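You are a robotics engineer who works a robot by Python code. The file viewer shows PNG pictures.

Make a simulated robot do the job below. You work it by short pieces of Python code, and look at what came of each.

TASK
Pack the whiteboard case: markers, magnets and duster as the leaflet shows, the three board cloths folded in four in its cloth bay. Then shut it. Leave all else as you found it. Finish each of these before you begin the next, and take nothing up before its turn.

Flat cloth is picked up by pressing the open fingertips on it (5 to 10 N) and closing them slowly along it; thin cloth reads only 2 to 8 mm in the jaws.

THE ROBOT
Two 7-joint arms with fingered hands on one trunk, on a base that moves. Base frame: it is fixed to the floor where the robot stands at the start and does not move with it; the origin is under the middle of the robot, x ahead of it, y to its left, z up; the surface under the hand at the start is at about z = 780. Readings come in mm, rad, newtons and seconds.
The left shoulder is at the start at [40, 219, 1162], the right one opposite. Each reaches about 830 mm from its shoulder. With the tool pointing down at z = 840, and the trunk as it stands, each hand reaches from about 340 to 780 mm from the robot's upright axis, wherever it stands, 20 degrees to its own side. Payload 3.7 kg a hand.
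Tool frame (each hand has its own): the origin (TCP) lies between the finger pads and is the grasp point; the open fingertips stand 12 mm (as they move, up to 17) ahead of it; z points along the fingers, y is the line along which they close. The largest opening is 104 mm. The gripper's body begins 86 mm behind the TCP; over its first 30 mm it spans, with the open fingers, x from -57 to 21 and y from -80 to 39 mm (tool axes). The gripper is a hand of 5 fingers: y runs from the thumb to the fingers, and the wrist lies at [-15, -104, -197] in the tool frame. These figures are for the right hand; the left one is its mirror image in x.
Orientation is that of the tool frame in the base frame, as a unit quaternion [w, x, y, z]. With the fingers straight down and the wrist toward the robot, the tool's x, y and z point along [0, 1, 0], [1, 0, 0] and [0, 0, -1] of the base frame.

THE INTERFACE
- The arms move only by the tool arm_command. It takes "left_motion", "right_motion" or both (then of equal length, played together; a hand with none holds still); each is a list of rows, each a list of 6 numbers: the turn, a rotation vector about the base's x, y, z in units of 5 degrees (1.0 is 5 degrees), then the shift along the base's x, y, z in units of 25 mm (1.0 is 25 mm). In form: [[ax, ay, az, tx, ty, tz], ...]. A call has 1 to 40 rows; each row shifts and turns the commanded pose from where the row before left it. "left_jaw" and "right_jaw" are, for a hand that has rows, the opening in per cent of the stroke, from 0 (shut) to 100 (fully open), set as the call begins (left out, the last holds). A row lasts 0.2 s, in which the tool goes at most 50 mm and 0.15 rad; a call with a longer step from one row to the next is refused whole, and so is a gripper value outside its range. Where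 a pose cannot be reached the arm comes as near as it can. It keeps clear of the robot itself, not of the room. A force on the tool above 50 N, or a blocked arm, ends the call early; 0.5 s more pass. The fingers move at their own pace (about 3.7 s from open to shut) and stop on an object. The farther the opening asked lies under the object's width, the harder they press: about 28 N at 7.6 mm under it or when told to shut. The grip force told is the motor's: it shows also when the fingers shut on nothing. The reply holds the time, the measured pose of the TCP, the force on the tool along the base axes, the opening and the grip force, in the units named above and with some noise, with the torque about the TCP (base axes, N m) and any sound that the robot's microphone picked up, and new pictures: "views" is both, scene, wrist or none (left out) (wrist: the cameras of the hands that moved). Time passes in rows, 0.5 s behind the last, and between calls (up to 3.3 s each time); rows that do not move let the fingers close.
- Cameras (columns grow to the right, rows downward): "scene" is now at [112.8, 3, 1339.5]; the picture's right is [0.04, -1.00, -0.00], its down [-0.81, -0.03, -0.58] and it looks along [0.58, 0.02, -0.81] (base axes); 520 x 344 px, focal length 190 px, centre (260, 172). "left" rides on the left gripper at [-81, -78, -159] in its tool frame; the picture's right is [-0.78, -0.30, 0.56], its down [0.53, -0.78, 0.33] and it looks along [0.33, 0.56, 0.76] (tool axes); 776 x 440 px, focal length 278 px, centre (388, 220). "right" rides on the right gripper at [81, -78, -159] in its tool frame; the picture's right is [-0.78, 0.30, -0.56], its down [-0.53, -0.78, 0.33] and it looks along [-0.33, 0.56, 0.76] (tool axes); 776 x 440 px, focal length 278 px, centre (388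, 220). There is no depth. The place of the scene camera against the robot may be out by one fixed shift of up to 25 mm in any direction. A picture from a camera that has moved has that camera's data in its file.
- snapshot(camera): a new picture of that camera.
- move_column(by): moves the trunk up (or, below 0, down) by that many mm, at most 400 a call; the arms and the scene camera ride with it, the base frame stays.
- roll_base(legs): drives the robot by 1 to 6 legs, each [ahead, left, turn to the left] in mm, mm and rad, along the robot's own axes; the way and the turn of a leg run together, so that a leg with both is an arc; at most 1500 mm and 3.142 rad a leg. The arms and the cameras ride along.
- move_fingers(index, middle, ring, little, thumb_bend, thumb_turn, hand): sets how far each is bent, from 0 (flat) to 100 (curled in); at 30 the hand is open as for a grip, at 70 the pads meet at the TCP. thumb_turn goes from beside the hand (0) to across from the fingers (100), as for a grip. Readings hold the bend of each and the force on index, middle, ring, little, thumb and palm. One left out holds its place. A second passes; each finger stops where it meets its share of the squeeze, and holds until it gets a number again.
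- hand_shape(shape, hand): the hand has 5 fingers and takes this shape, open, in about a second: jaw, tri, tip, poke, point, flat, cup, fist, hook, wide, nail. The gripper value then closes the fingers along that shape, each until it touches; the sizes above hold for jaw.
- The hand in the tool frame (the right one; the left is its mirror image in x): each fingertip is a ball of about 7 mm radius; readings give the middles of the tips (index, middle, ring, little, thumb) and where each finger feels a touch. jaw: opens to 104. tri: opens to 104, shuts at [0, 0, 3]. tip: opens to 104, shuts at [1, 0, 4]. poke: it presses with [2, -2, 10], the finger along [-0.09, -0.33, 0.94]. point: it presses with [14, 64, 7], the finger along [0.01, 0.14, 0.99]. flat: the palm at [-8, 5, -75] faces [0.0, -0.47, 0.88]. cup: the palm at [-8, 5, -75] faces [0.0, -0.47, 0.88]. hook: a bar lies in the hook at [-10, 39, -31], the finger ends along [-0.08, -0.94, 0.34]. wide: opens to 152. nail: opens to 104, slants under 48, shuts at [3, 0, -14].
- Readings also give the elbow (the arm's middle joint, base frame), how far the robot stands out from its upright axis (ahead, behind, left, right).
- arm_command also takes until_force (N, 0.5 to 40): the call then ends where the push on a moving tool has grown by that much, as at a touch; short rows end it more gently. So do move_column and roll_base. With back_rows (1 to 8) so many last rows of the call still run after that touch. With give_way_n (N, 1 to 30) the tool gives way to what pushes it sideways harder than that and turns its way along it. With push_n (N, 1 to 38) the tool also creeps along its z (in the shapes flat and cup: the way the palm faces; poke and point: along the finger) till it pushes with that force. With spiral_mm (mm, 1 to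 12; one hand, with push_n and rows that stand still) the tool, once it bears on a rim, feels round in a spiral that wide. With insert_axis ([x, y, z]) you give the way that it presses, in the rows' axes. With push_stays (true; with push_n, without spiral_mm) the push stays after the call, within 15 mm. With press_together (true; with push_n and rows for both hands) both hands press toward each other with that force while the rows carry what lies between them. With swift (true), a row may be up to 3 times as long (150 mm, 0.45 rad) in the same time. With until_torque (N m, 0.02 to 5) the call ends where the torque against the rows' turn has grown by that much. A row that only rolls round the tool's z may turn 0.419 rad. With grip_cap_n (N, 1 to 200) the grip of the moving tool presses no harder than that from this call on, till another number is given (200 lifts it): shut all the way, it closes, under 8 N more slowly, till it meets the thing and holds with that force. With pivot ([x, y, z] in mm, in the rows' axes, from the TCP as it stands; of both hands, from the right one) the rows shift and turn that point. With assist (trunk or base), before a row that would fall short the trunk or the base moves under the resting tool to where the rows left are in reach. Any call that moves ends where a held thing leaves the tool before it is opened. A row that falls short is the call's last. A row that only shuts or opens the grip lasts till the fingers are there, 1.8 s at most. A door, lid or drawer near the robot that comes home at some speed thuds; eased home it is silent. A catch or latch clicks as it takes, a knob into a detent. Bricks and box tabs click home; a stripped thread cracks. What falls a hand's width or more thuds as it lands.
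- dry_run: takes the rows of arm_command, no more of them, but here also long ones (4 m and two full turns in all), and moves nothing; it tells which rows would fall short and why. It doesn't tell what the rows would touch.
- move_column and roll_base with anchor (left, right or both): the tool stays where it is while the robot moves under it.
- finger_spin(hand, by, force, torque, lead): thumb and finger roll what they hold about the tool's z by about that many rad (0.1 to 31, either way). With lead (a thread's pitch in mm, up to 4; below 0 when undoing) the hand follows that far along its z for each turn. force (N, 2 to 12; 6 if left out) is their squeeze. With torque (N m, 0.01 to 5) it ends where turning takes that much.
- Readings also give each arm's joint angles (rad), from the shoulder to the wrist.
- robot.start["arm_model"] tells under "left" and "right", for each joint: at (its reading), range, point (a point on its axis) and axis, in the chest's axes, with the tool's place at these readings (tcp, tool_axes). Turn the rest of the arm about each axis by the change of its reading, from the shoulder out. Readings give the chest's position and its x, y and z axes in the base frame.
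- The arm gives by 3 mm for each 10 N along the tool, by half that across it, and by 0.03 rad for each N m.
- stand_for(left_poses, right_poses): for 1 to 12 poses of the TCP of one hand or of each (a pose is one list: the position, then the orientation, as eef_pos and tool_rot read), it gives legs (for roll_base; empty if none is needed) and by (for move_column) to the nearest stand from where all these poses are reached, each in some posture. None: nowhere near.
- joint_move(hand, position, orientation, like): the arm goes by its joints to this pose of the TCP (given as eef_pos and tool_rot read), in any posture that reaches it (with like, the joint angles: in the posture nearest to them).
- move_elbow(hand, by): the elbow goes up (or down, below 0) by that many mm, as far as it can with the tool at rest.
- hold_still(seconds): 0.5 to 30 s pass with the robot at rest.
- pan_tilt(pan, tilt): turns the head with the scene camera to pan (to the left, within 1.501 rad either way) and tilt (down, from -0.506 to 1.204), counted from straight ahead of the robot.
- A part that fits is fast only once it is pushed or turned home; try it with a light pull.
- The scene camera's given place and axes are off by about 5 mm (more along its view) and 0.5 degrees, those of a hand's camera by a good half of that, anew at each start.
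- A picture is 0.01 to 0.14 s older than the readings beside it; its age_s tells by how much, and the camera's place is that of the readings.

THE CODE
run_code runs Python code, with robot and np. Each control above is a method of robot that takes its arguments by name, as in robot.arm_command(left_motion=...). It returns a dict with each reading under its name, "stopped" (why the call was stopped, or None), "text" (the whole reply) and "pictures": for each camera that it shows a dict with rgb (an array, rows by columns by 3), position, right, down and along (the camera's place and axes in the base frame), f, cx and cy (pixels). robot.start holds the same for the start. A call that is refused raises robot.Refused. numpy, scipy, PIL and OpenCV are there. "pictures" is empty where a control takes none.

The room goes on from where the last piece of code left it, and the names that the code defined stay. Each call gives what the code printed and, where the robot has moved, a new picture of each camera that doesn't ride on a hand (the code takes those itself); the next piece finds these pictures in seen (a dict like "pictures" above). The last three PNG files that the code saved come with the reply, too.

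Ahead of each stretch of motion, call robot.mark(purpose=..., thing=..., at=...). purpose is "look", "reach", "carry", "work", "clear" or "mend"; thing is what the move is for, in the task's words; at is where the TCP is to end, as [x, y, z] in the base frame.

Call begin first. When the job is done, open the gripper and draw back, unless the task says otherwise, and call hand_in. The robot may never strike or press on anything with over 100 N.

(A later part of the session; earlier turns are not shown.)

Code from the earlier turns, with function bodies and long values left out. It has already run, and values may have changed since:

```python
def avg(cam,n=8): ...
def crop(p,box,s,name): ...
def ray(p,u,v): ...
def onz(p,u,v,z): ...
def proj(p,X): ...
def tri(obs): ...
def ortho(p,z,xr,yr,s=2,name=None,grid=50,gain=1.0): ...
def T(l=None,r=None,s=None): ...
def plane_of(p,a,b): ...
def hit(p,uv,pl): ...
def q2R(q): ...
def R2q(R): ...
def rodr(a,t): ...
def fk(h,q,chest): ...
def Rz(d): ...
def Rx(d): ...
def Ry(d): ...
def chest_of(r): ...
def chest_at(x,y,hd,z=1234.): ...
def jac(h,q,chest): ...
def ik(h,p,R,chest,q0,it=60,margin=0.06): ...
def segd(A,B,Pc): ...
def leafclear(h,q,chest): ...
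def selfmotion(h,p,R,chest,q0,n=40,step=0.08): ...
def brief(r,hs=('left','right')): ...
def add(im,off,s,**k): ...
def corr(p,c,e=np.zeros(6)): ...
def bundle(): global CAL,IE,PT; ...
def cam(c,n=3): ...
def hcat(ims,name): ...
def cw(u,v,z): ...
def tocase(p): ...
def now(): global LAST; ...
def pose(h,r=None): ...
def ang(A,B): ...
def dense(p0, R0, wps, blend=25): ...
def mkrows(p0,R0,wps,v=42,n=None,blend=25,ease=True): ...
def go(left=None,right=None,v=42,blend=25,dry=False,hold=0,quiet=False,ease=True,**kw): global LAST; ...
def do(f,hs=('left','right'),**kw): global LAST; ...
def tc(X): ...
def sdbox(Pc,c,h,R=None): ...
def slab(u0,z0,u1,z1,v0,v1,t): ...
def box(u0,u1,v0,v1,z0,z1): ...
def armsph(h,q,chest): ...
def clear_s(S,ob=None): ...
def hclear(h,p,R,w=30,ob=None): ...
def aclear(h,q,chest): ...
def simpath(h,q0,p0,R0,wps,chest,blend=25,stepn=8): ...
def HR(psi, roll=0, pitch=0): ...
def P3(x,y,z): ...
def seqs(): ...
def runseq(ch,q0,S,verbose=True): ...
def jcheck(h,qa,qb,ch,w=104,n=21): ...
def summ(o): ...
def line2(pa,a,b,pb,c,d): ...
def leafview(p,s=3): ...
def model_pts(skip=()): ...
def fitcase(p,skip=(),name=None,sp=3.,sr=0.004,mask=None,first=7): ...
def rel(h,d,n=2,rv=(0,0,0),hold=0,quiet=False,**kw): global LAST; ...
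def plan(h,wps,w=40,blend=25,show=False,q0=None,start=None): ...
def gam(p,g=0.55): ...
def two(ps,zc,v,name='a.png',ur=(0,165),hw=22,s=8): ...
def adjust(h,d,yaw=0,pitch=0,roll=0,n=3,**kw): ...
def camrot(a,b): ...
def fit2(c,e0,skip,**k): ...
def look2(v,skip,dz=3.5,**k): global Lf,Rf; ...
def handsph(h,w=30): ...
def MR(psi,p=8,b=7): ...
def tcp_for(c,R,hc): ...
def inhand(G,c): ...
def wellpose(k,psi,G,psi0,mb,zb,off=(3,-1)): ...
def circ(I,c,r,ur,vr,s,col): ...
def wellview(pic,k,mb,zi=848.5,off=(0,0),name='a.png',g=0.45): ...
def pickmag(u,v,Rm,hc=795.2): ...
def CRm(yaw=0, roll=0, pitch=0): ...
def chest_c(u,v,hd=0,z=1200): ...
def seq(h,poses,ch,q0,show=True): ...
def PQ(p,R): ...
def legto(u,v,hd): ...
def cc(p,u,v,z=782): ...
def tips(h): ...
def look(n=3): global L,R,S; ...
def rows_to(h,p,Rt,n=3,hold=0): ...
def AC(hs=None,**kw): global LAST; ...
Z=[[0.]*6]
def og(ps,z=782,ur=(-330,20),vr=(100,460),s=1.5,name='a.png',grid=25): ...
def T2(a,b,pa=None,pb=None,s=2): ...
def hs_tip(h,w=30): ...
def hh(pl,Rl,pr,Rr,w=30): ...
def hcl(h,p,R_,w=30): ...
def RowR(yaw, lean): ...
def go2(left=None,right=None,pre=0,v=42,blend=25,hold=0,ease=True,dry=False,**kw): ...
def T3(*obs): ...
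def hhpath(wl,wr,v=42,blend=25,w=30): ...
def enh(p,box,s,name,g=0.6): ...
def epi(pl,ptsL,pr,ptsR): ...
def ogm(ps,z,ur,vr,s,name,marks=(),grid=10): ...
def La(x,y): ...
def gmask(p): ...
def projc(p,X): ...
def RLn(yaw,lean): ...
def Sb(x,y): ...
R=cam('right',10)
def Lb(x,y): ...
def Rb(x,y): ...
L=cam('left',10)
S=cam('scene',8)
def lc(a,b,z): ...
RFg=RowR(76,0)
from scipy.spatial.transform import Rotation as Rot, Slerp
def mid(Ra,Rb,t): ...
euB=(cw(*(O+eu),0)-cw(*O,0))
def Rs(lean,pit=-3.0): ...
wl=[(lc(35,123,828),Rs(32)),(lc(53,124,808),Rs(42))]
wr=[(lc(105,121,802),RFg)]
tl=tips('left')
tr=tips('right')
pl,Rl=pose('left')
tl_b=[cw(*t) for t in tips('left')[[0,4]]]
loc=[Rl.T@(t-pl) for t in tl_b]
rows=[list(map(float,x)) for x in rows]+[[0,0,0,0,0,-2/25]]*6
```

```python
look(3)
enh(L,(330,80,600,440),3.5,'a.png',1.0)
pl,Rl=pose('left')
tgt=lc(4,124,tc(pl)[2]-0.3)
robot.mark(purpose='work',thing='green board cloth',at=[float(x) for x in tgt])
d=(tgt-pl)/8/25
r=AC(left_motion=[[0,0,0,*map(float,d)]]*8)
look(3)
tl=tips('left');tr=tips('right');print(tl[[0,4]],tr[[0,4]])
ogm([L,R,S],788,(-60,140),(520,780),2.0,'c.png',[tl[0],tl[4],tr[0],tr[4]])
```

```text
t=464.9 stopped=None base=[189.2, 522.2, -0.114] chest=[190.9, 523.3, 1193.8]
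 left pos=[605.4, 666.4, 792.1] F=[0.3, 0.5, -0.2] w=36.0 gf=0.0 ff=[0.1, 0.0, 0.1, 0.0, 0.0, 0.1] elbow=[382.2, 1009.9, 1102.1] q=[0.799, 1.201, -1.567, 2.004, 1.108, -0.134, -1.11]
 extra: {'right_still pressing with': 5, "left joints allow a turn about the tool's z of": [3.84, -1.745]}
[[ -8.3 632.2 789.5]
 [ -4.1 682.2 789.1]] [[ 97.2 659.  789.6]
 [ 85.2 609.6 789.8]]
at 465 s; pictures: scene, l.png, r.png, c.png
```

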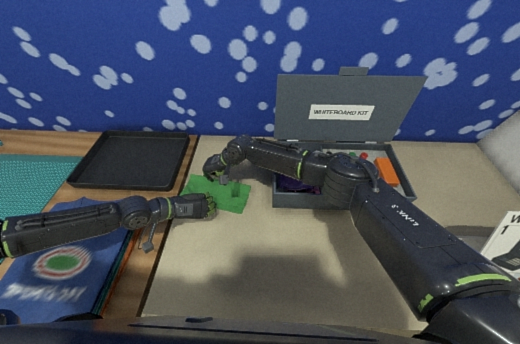

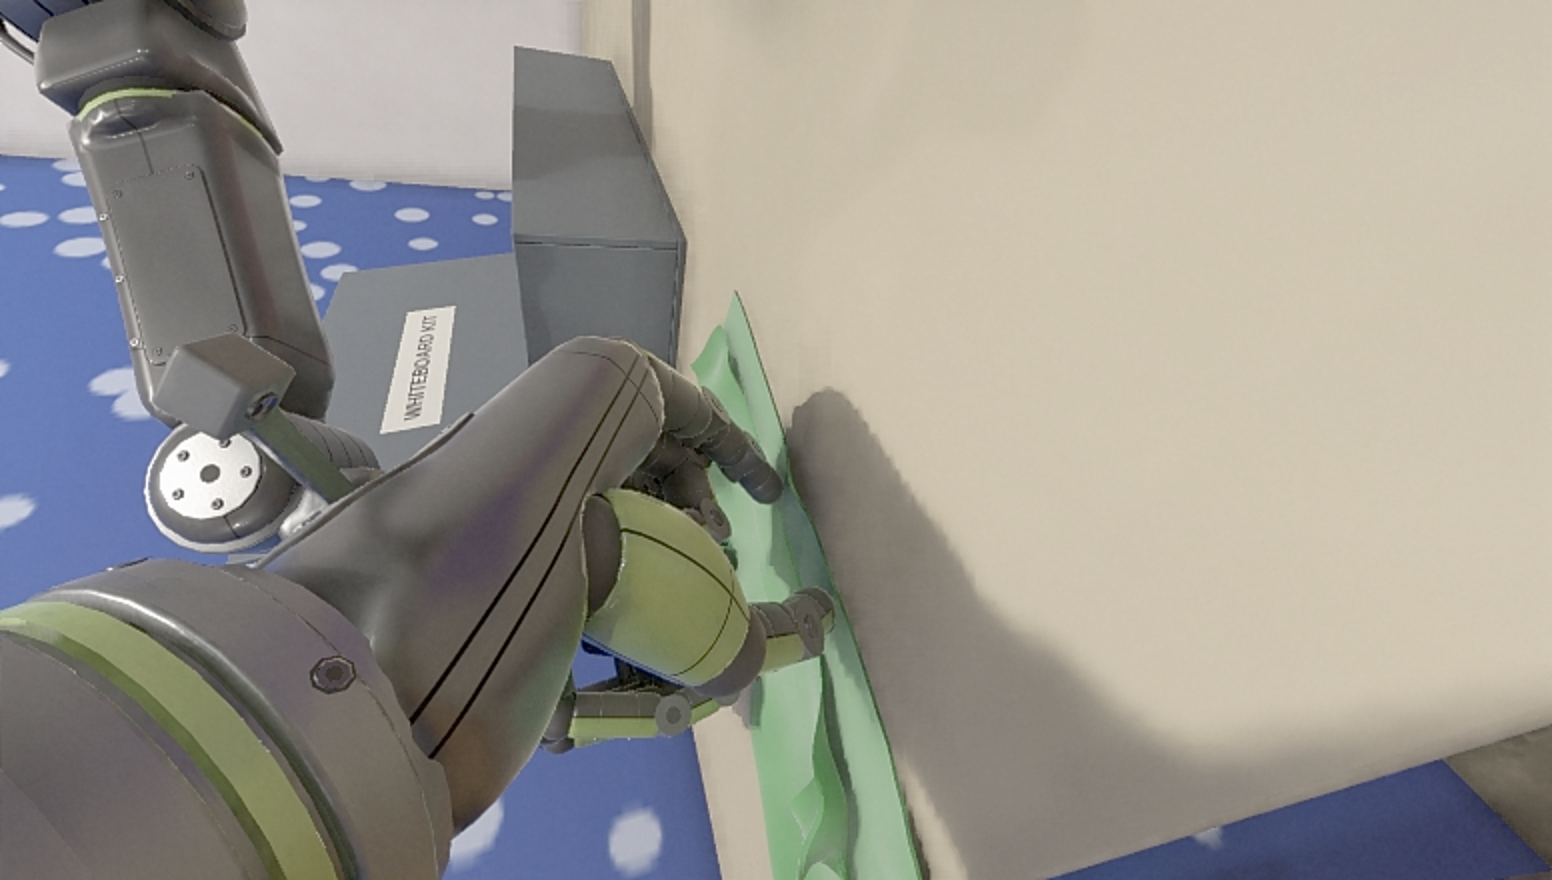

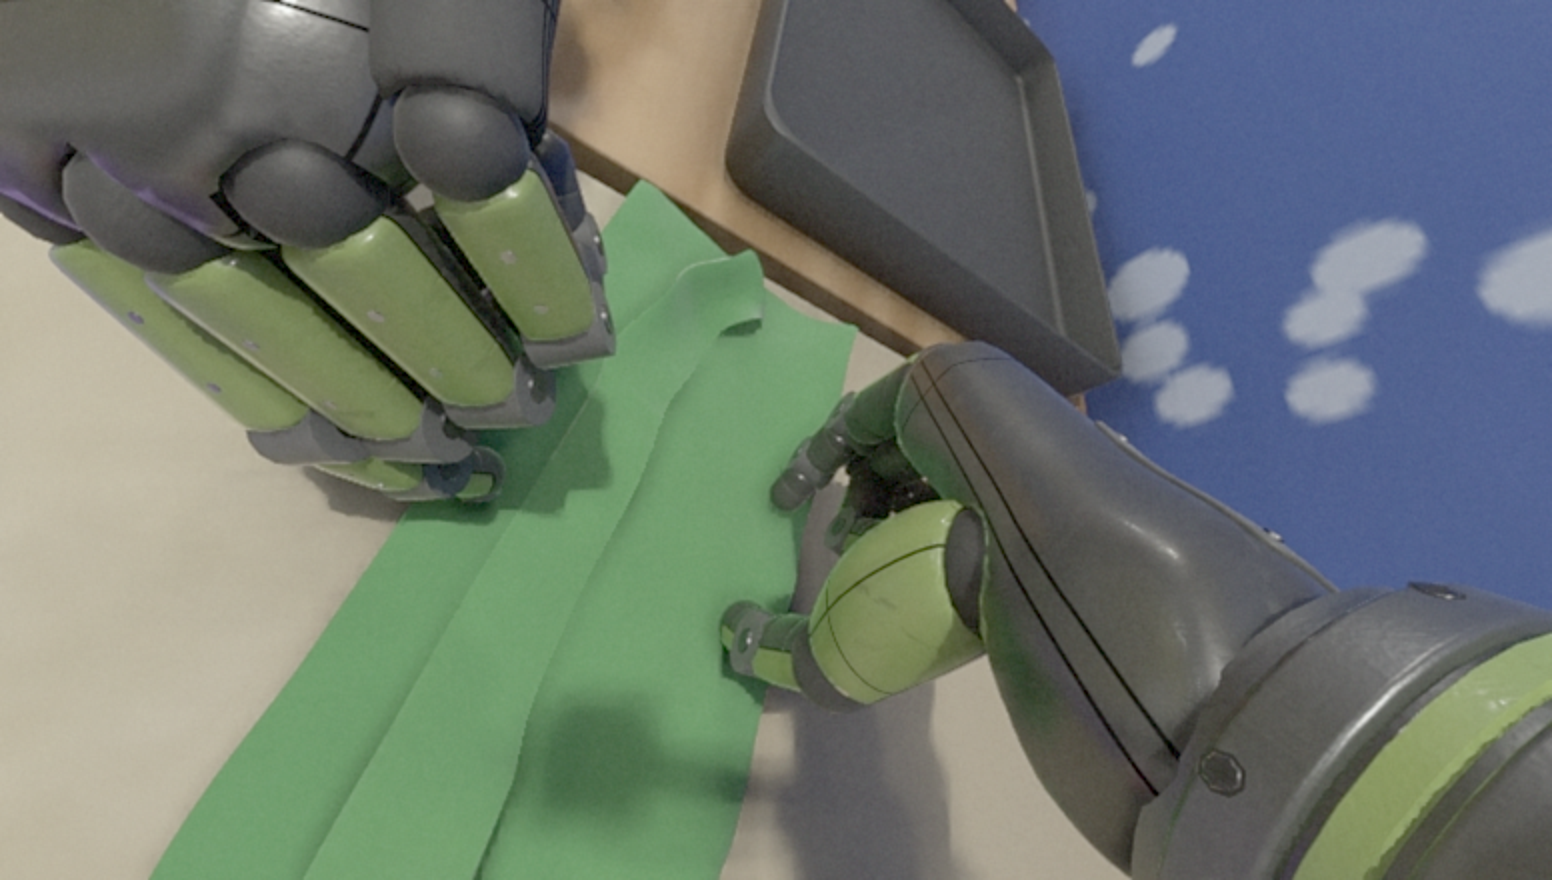

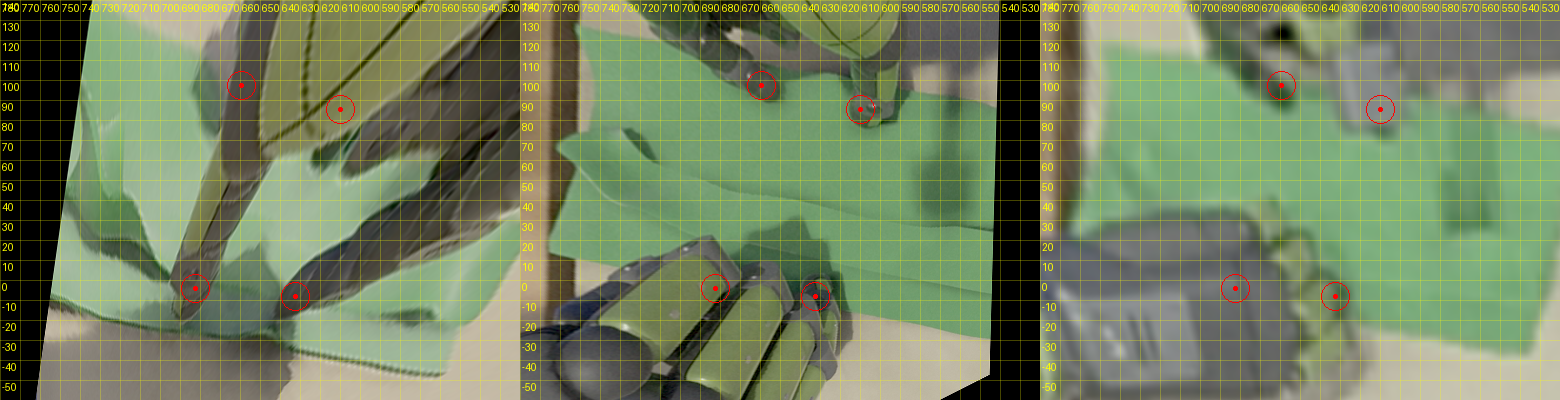

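```python
RNg=Rot.from_rotvec(np.radians(-3)*euB).as_matrix()@RowR(-103,12)
wl=[(lc(6,123,805),Rs(32,-6)),(lc(13.5,121,805),RNg),(lc(13.5,121,799),RNg)]
plan('left',wl)
print(hh(*wl[-1],*pose('right'),w=36))
robot.mark(purpose='reach',thing='green board cloth',at=[float(x) for x in wl[-1][0]])
r=go2(wl,None,v=14,blend=4)
look(3)
tl=tips('left');tr=tips('right');print(tl[[0,4]],tr[[0,4]])
ogm([L,R,S],784,(-60,140),(520,780),2.0,'c.png',[tl[0],tl[4],tr[0],tr[4]])
```

```text
left fail 0 arm (286.3, 'wallB', 17) hand (171.3, 'front', 15) @17/19 lim 0.52 j4 jump 0.10 min|q6| 0.13 q [1.14, 1.0, -1.67, 1.74, 1.9, -0.74, -1.44] elbow [ 451.  973. 1114.]
(29.7, 9, 10)
t=468.3 stopped=None base=[189.1, 522.2, -0.114] chest=[191.6, 523.1, 1194.0]
 left pos=[613.5, 660.3, 798.1] F=[0.2, 0.4, -0.1] w=35.7 gf=0.2 ff=[0.0, 0.1, 0.0, 0.1, 0.0, 0.1] elbow=[451.1, 971.0, 1117.0] q=[1.154, 1.009, -1.684, 1.758, 1.901, -0.728, -1.436]
 extra: {'right_still pressing with': 5, "left joints allow a turn about the tool's z of": [1.745, -0.524]}
[[ -3.9 627.6 794.1]
 [  6.7 676.  794.5]] [[ 95.6 652.9 789.4]
 [ 88.3 616.8 790.3]]
at 468 s; pictures: scene, l.png, r.png, c.png
```

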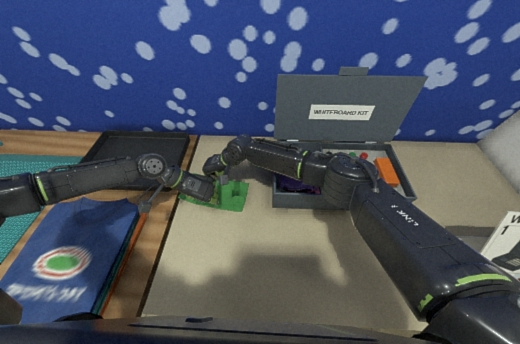

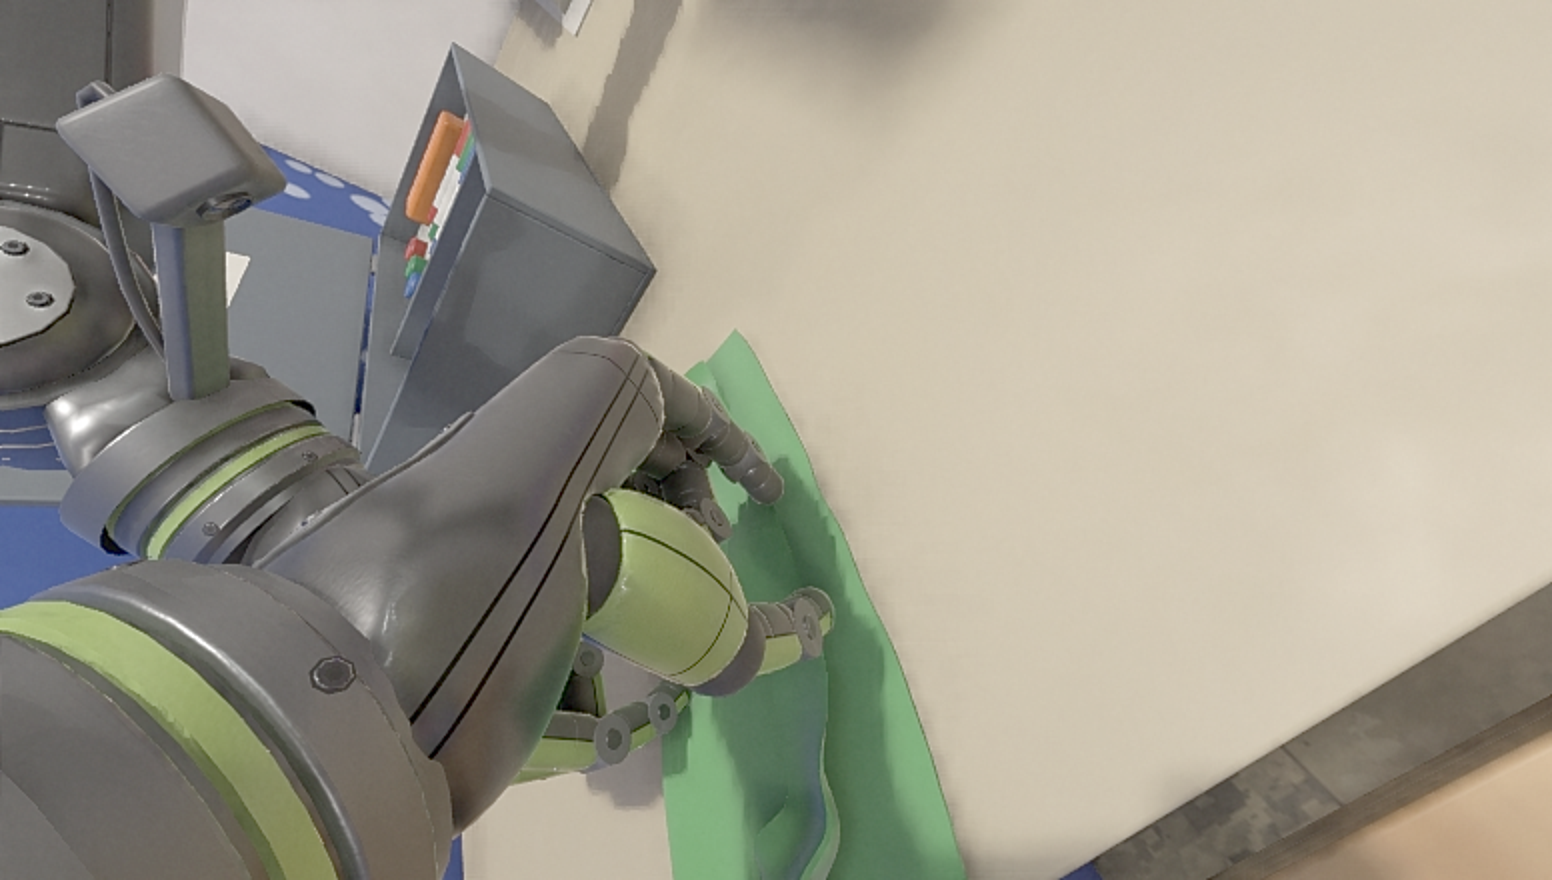

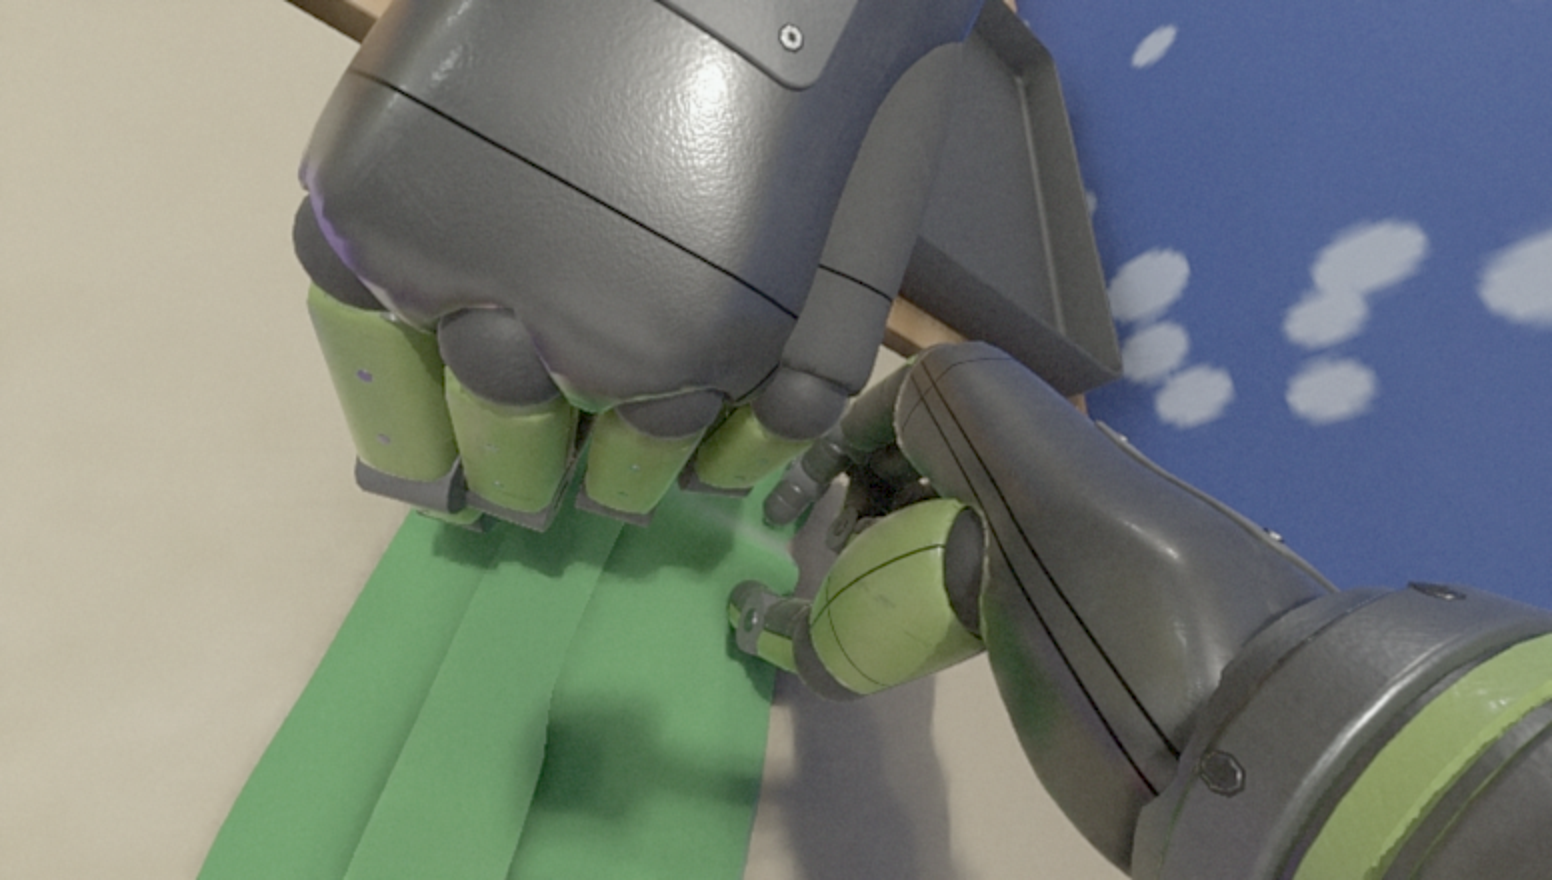

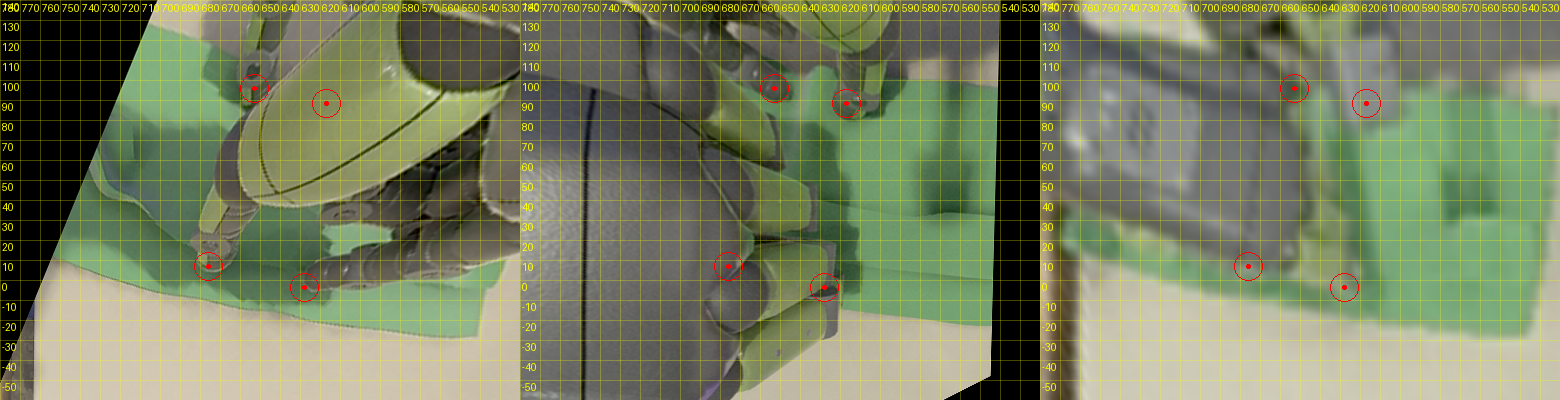

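```python
robot.mark(purpose='work',thing='green board cloth',at=[float(x) for x in lc(13.5,121,792)])
r=AC(left_motion=[[0,0,0,0,0,-3/25]]+Z*3,push_n=5.5)
r=AC(left_motion=Z*2,right_motion=Z*2,push_n=5,left_jaw=6,right_jaw=6,grip_cap_n=10)
r=AC(left_motion=Z*3,right_motion=Z*3,push_n=3,left_jaw=0,right_jaw=0,grip_cap_n=5)
look(3)
tl=tips('left');tr=tips('right');print(tl[[0,4]],tr[[0,4]])
```

```text
t=469.2 stopped=None base=[189.1, 522.2, -0.114] chest=[190.8, 523.0, 1194.1]
 left pos=[614.7, 659.4, 791.7] F=[-0.9, 1.5, 6.1] w=36.0 gf=0.1 ff=[0.2, 0.0, 0.0, 0.0, 3.8, 0.0] elbow=[452.1, 969.0, 1114.1] q=[1.14, 0.997, -1.682, 1.738, 1.901, -0.717, -1.45]
 extra: {'left_mean force': [-0.21, 0.99, 2.29], 'left_touch': [None, None, None, None, [-4.1, -28.8, 12.1]], 'right_mean force': [-0.35, -0.04, 4.7], 'right_still pressing with': 5, "left joints allow a turn about the tool's z of": [1.745, -0.524]}
t=471.4 stopped=None base=[189.1, 522.2, -0.114] chest=[191.1, 522.8, 1194.1]
 left pos=[615.9, 659.0, 791.5] F=[0.3, 0.8, 5.2] w=6.6 gf=5.1 ff=[1.8, 0.0, 0.0, 0.1, 0.0, 0.1] elbow=[452.1, 968.0, 1112.9] q=[1.136, 0.995, -1.677, 1.733, 1.904, -0.719, -1.457]
 right pos=[701.9, 631.9, 791.5] F=[-0.6, -0.3, 5.5] w=9.1 gf=10.0 ff=[0.0, 0.0, 0.1, 0.1, 0.1, 0.0] elbow=[494.0, 311.1, 1066.0] q=[1.15, -0.079, -1.593, 0.923, 1.478, -0.716, -0.419]
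 extra: {'left_mean force': [0.32, 0.79, 5.55], 'left_touch': [[-5.2, 7.6, 12.4], None, None, None, None], 'right_mean force': [-0.41, -0.24, 5.58], "left joints allow a turn about the tool's z of": [1.745, -0.524], "right joints allow a turn about the tool's z of": [0.175, -0.349]}
t=472.4 stopped=None base=[189.2, 522.2, -0.114] chest=[191.5, 522.9, 1194.1]
 left pos=[615.1, 659.6, 791.7] F=[1.3, 0.2, 2.7] w=4.5 gf=5.2 ff=[0.5, 0.1, 0.0, 0.0, 0.2, 0.1] elbow=[452.0, 969.0, 1113.0] q=[1.136, 0.998, -1.679, 1.738, 1.901, -0.719, -1.454]
 right pos=[701.6, 631.8, 792.2] F=[-0.5, 0.1, 3.8] w=5.2 gf=5.6 ff=[0.0, 0.0, 0.0, 0.0, 0.0, 0.0] elbow=[494.0, 309.9, 1066.1] q=[1.152, -0.075, -1.593, 0.93, 1.475, -0.717, -0.414]
 extra: {'left_mean force': [0.53, 0.33, 3.69], 'left_touch': [[-4.7, 8.1, 11.5], None, None, None, None], 'right_mean force': [-0.24, 0.05, 4.3], "left joints allow a turn about the tool's z of": [1.745, -0.524], "right joints allow a turn about the tool's z of": [1.571, -0.349]}
[[  0.6 645.6 788.5]
 [  4.5 661.1 789.2]] [[ 92.1 642.3 788.6]
 [ 88.3 627.3 790.4]]
at 472 s; pictures: scene, l.png, r.png
```

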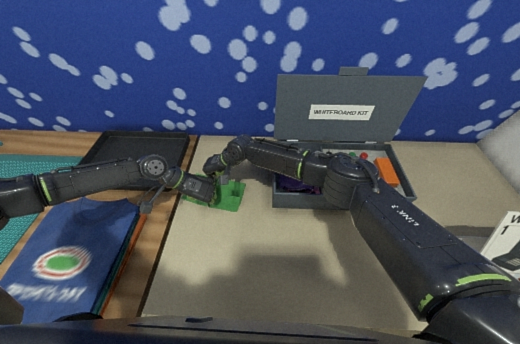

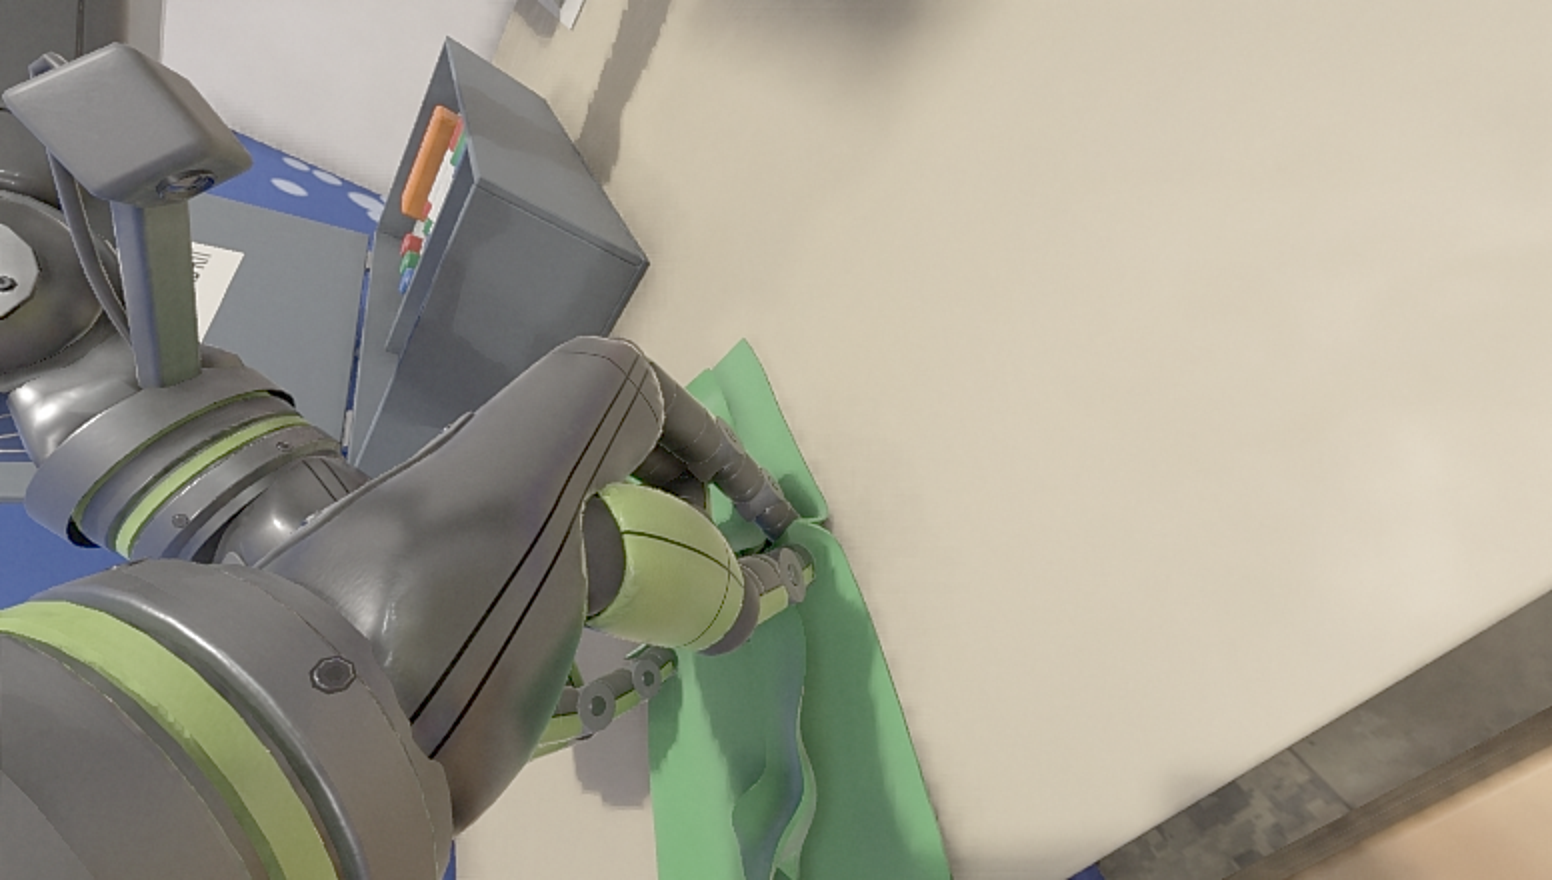

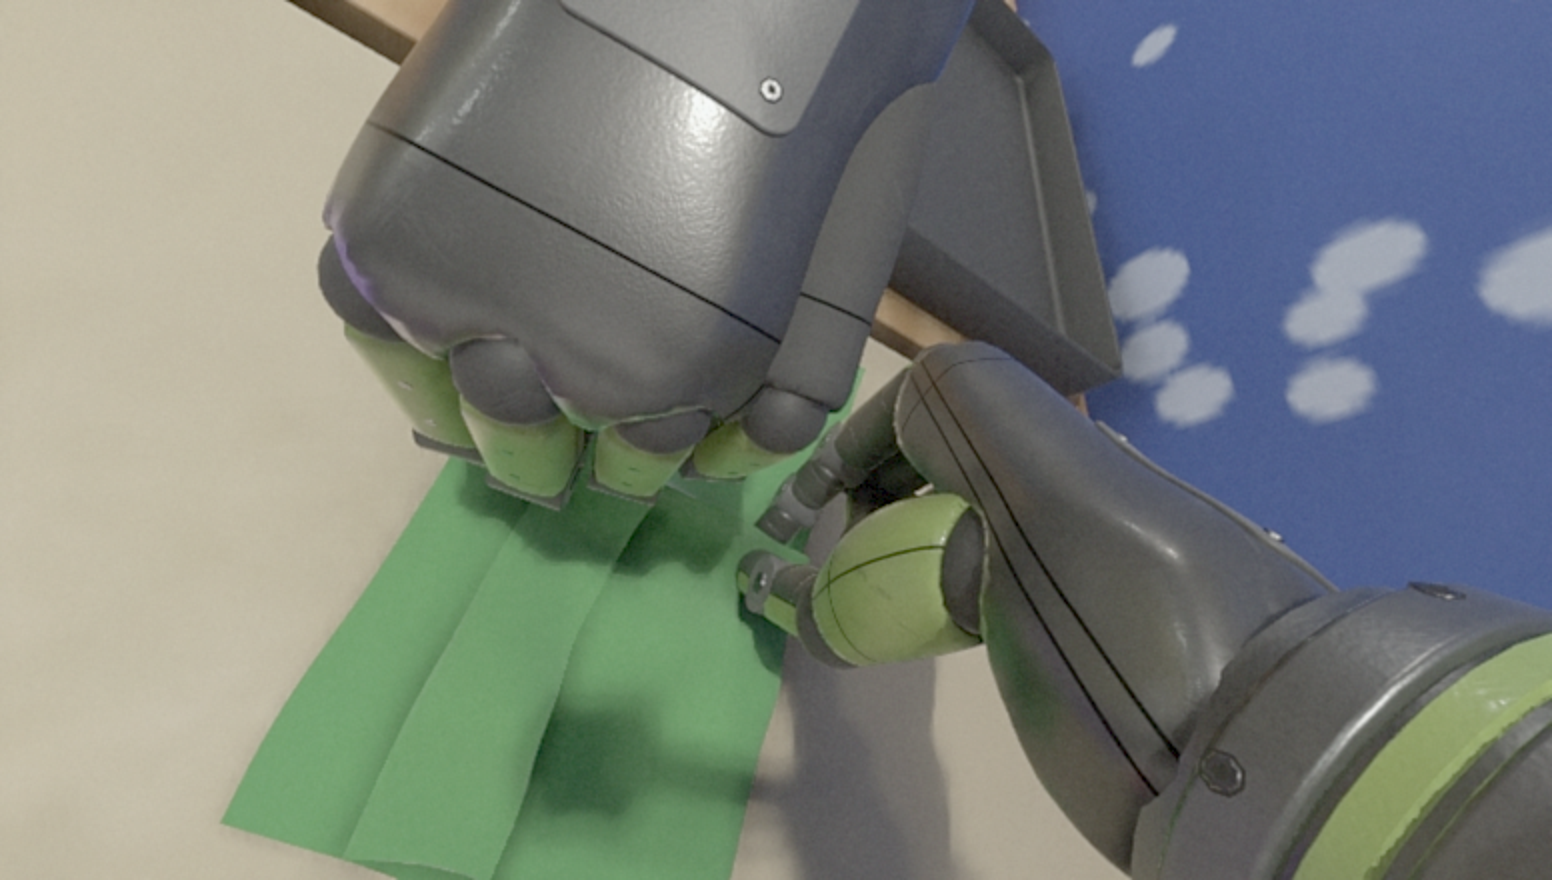

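```python
pl,Rl=pose('left');pr,Rr=pose('right')
robot.mark(purpose='work',thing='green board cloth',at=[float(x) for x in pr+[0,0,55]])
r=go2([(pl+[0,0,55],Rl)],[(pr+[0,0,55],Rr)],v=10)
look(3)
tl=tips('left');tr=tips('right');print(tl[[0,4]],tr[[0,4]])
```

```text
t=474.9 stopped=None base=[189.2, 522.2, -0.114] chest=[192.1, 523.1, 1194.3]
 left pos=[615.5, 659.7, 843.5] F=[0.2, 0.4, -0.3] w=5.2 gf=3.0 ff=[0.1, 0.1, 0.0, 0.0, 0.0, 0.0] elbow=[446.0, 980.0, 1133.9] q=[1.222, 1.056, -1.635, 1.841, 1.885, -0.808, -1.344]
 right pos=[701.4, 631.0, 845.2] F=[-0.1, -0.2, -0.3] w=4.5 gf=5.3 ff=[0.1, 0.0, 0.0, 0.0, 0.0, 0.1] elbow=[504.9, 293.0, 1091.9] q=[1.241, -0.024, -1.566, 1.072, 1.449, -0.794, -0.293]
 extra: {"left joints allow a turn about the tool's z of": [1.745, -0.524], "right joints allow a turn about the tool's z of": [1.571, -0.524]}
[[  1.  645.8 840.3]
 [  4.8 661.2 841. ]] [[ 92.  641.5 841.6]
 [ 88.2 626.4 843.4]]
at 475 s; pictures: scene, l.png, r.png
```

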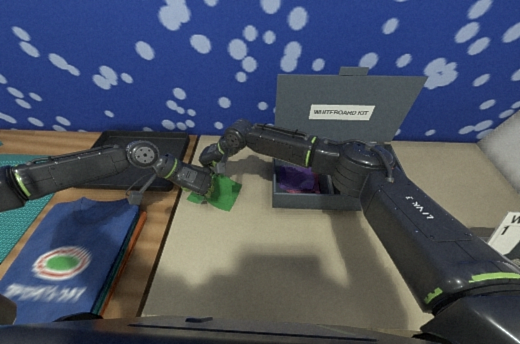

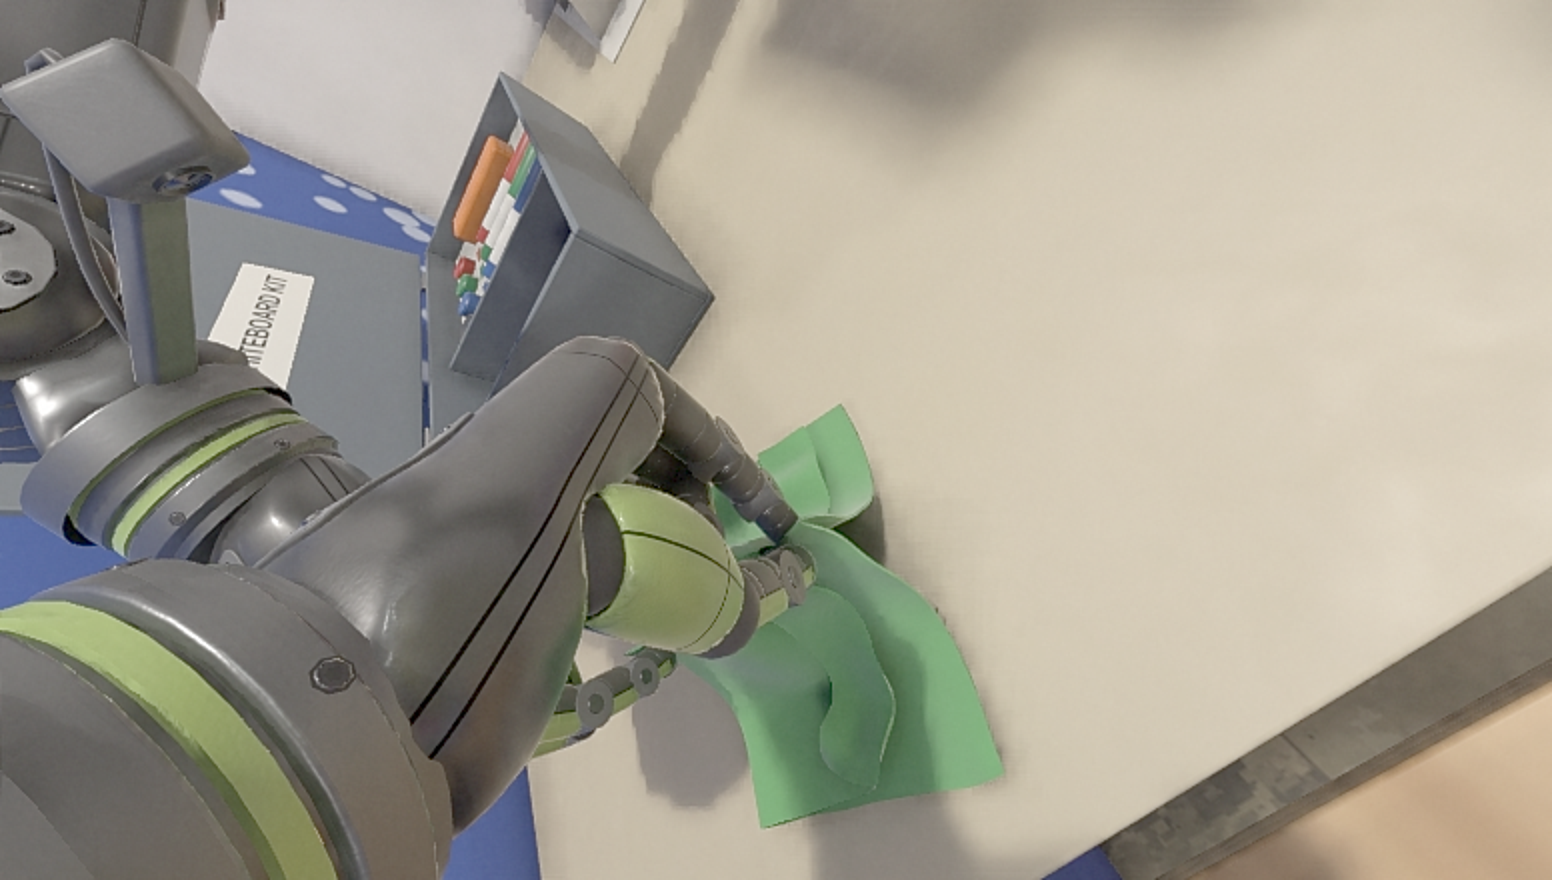

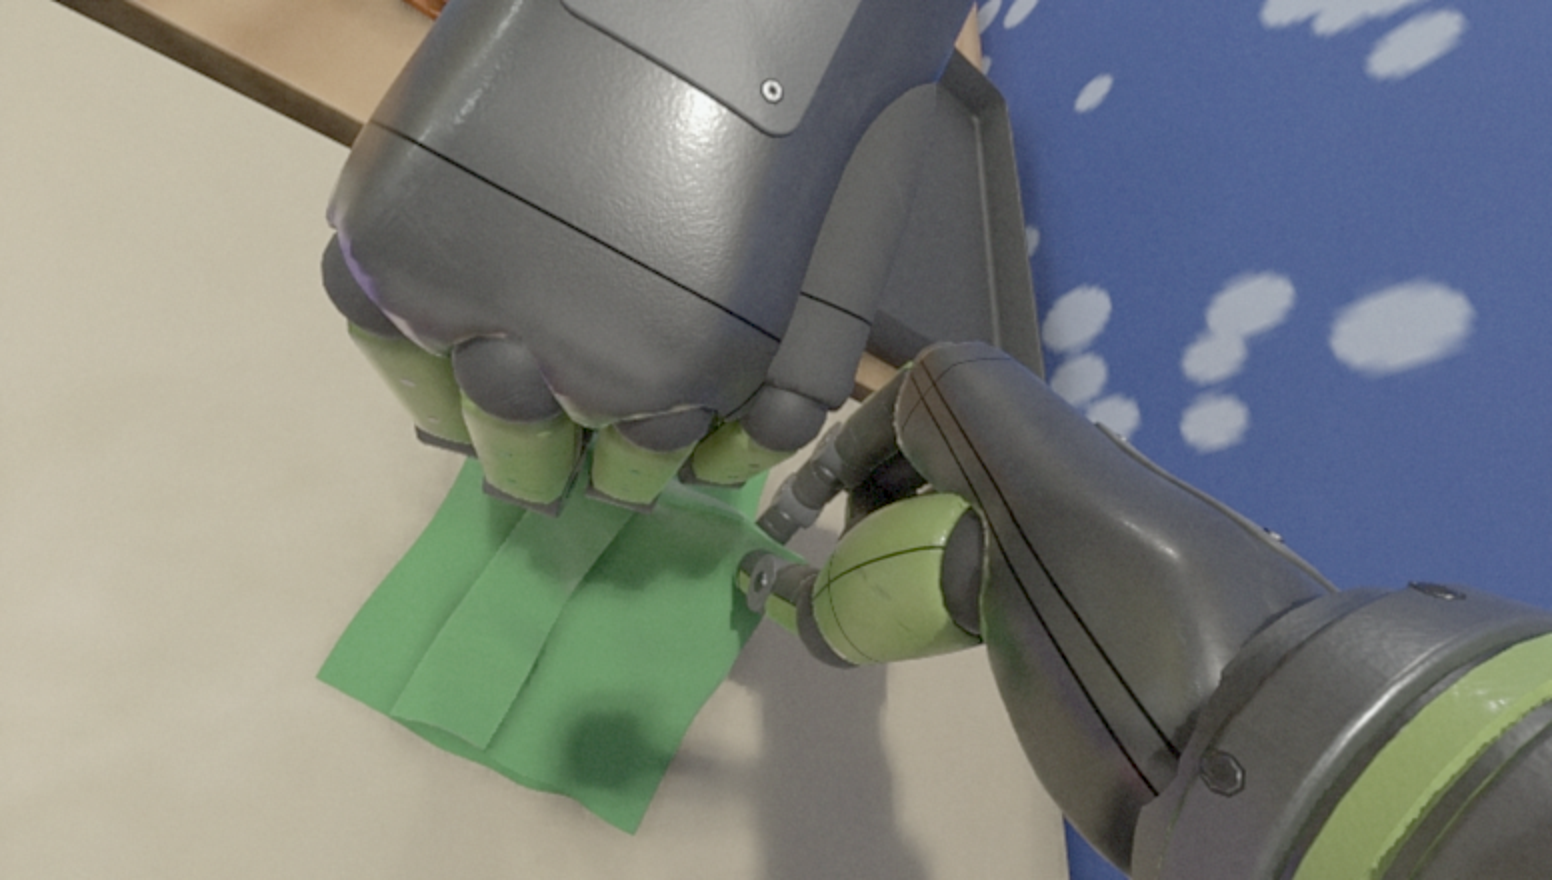

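```python
pl,Rl=pose('left');pr,Rr=pose('right')
a=tc(pl);b=tc(pr);print(a,b,np.linalg.norm(a-b),np.degrees(np.arctan2(b[1]-a[1],b[0]-a[0])))
Rzz=lambda d: Rot.from_rotvec([0,0,np.radians(d)]).as_matrix()
ang=-np.degrees(np.arctan2(b[1]-a[1],b[0]-a[0]))+1.3
RLg=Rzz(ang)@Rl;RRg=Rzz(ang)@Rr
sp=np.linalg.norm((a-b)[:2])
def row(v,z,u0=47): return (cw(u0,v,z),RLg),(cw(u0+sp,v+2,z+1.5),RRg)
wl=[(pl+[0,0,70],Rl),row(585,965)[0]];wr=[(pr+[0,0,70],Rr),row(585,965)[1]]
plan('left',wl);plan('right',wr);print(hhpath(wl,wr))
robot.mark(purpose='carry',thing='green board cloth',at=[float(x) for x in wr[-1][0]])
r=go2(wl,wr,v=14)
look(3)
enh(S,(170,130,290,230),10,'c.png',1.0)
```

```text
[  2.7 652.2 843.5] [ 91.3 633.4 845.2] 90.58360778860599 -11.974959835631223
Traceback (most recent call last):
  File "code241", line 9, in <module>
    plan('left',wl);plan('right',wr);print(hhpath(wl,wr))
    ~~~~^^^^^^^^^^^
  File "code32", line 5, in plan
    Q,ok=simpath(h,q,p0,R0,wps,ch,blend=blend,stepn=10)
         ~~~~~~~^^^^^^^^^^^^^^^^^^^^^^^^^^^^^^^^^^^^^^^
  File "code18", line 40, in simpath
    Ps,Rs=dense(p0,R0,wps,blend);q=np.array(q0);Q=[];oks=[]
          ~~~~~^^^^^^^^^^^^^^^^^
  File "code13", line 16, in dense
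    n=max(2,int(max(np.linalg.norm(p-pa),ang(Ra,R)*330)))
                                         ~~~^^^^^^
TypeError: 'numpy.float64' object is not callable
at 475 s; pictures: none, as the robot has not moved
```

```python
def ang(Ra,Rb): return float(np.linalg.norm(Rot.from_matrix(Rb@Ra.T).as_rotvec()))
plan('left',wl);plan('right',wr);print(hhpath(wl,wr))
robot.mark(purpose='carry',thing='green board cloth',at=[float(x) for x in wr[-1][0]])
r=go2(wl,wr,v=14)
look(3)
enh(S,(170,130,290,230),10,'c.png',1.0)
```

```text
left fail 0 arm (254.5, 'wallB', 17) hand (146.4, 'lwall', 18) @17/18 lim 0.59 j4 jump 0.05 min|q6| 0.81 q [1.5, 0.91, -1.59, 1.9, 1.75, -0.87, -0.73] elbow [ 491.  949. 1178.]
right fail 0 arm (76.6, 'lid', 19) hand (111.6, 'lid', 0) @16/17 lim 0.37 j2 jump 0.07 min|q6| 0.79 q [1.42, -0.0, -1.36, 0.89, 1.75, -1.14, -0.77] elbow [ 518.  286. 1150.]
[27.2, 27.1, 24.6, 24.9, 26.3, 27.0]
t=478.1 stopped=None base=[189.2, 522.2, -0.114] chest=[192.7, 522.5, 1193.2]
 left pos=[651.7, 587.7, 965.0] F=[0.6, 0.7, -0.2] w=5.2 gf=3.0 ff=[0.0, 0.1, 0.0, 0.0, 0.0, 0.0] elbow=[488.9, 948.1, 1179.9] q=[1.504, 0.913, -1.588, 1.915, 1.749, -0.88, -0.719]
 right pos=[742.5, 580.3, 966.8] F=[-0.5, -0.1, -0.1] w=4.5 gf=5.3 ff=[0.1, 0.1, 0.0, 0.0, 0.0, 0.0] elbow=[517.8, 282.9, 1148.9] q=[1.417, 0.0, -1.353, 0.911, 1.744, -1.145, -0.757]
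 extra: {"left joints allow a turn about the tool's z of": [1.571, -2.967], "right joints allow a turn about the tool's z of": [1.571, -0.349]}
at 479 s; pictures: scene, l.png, r.png, c.png
```

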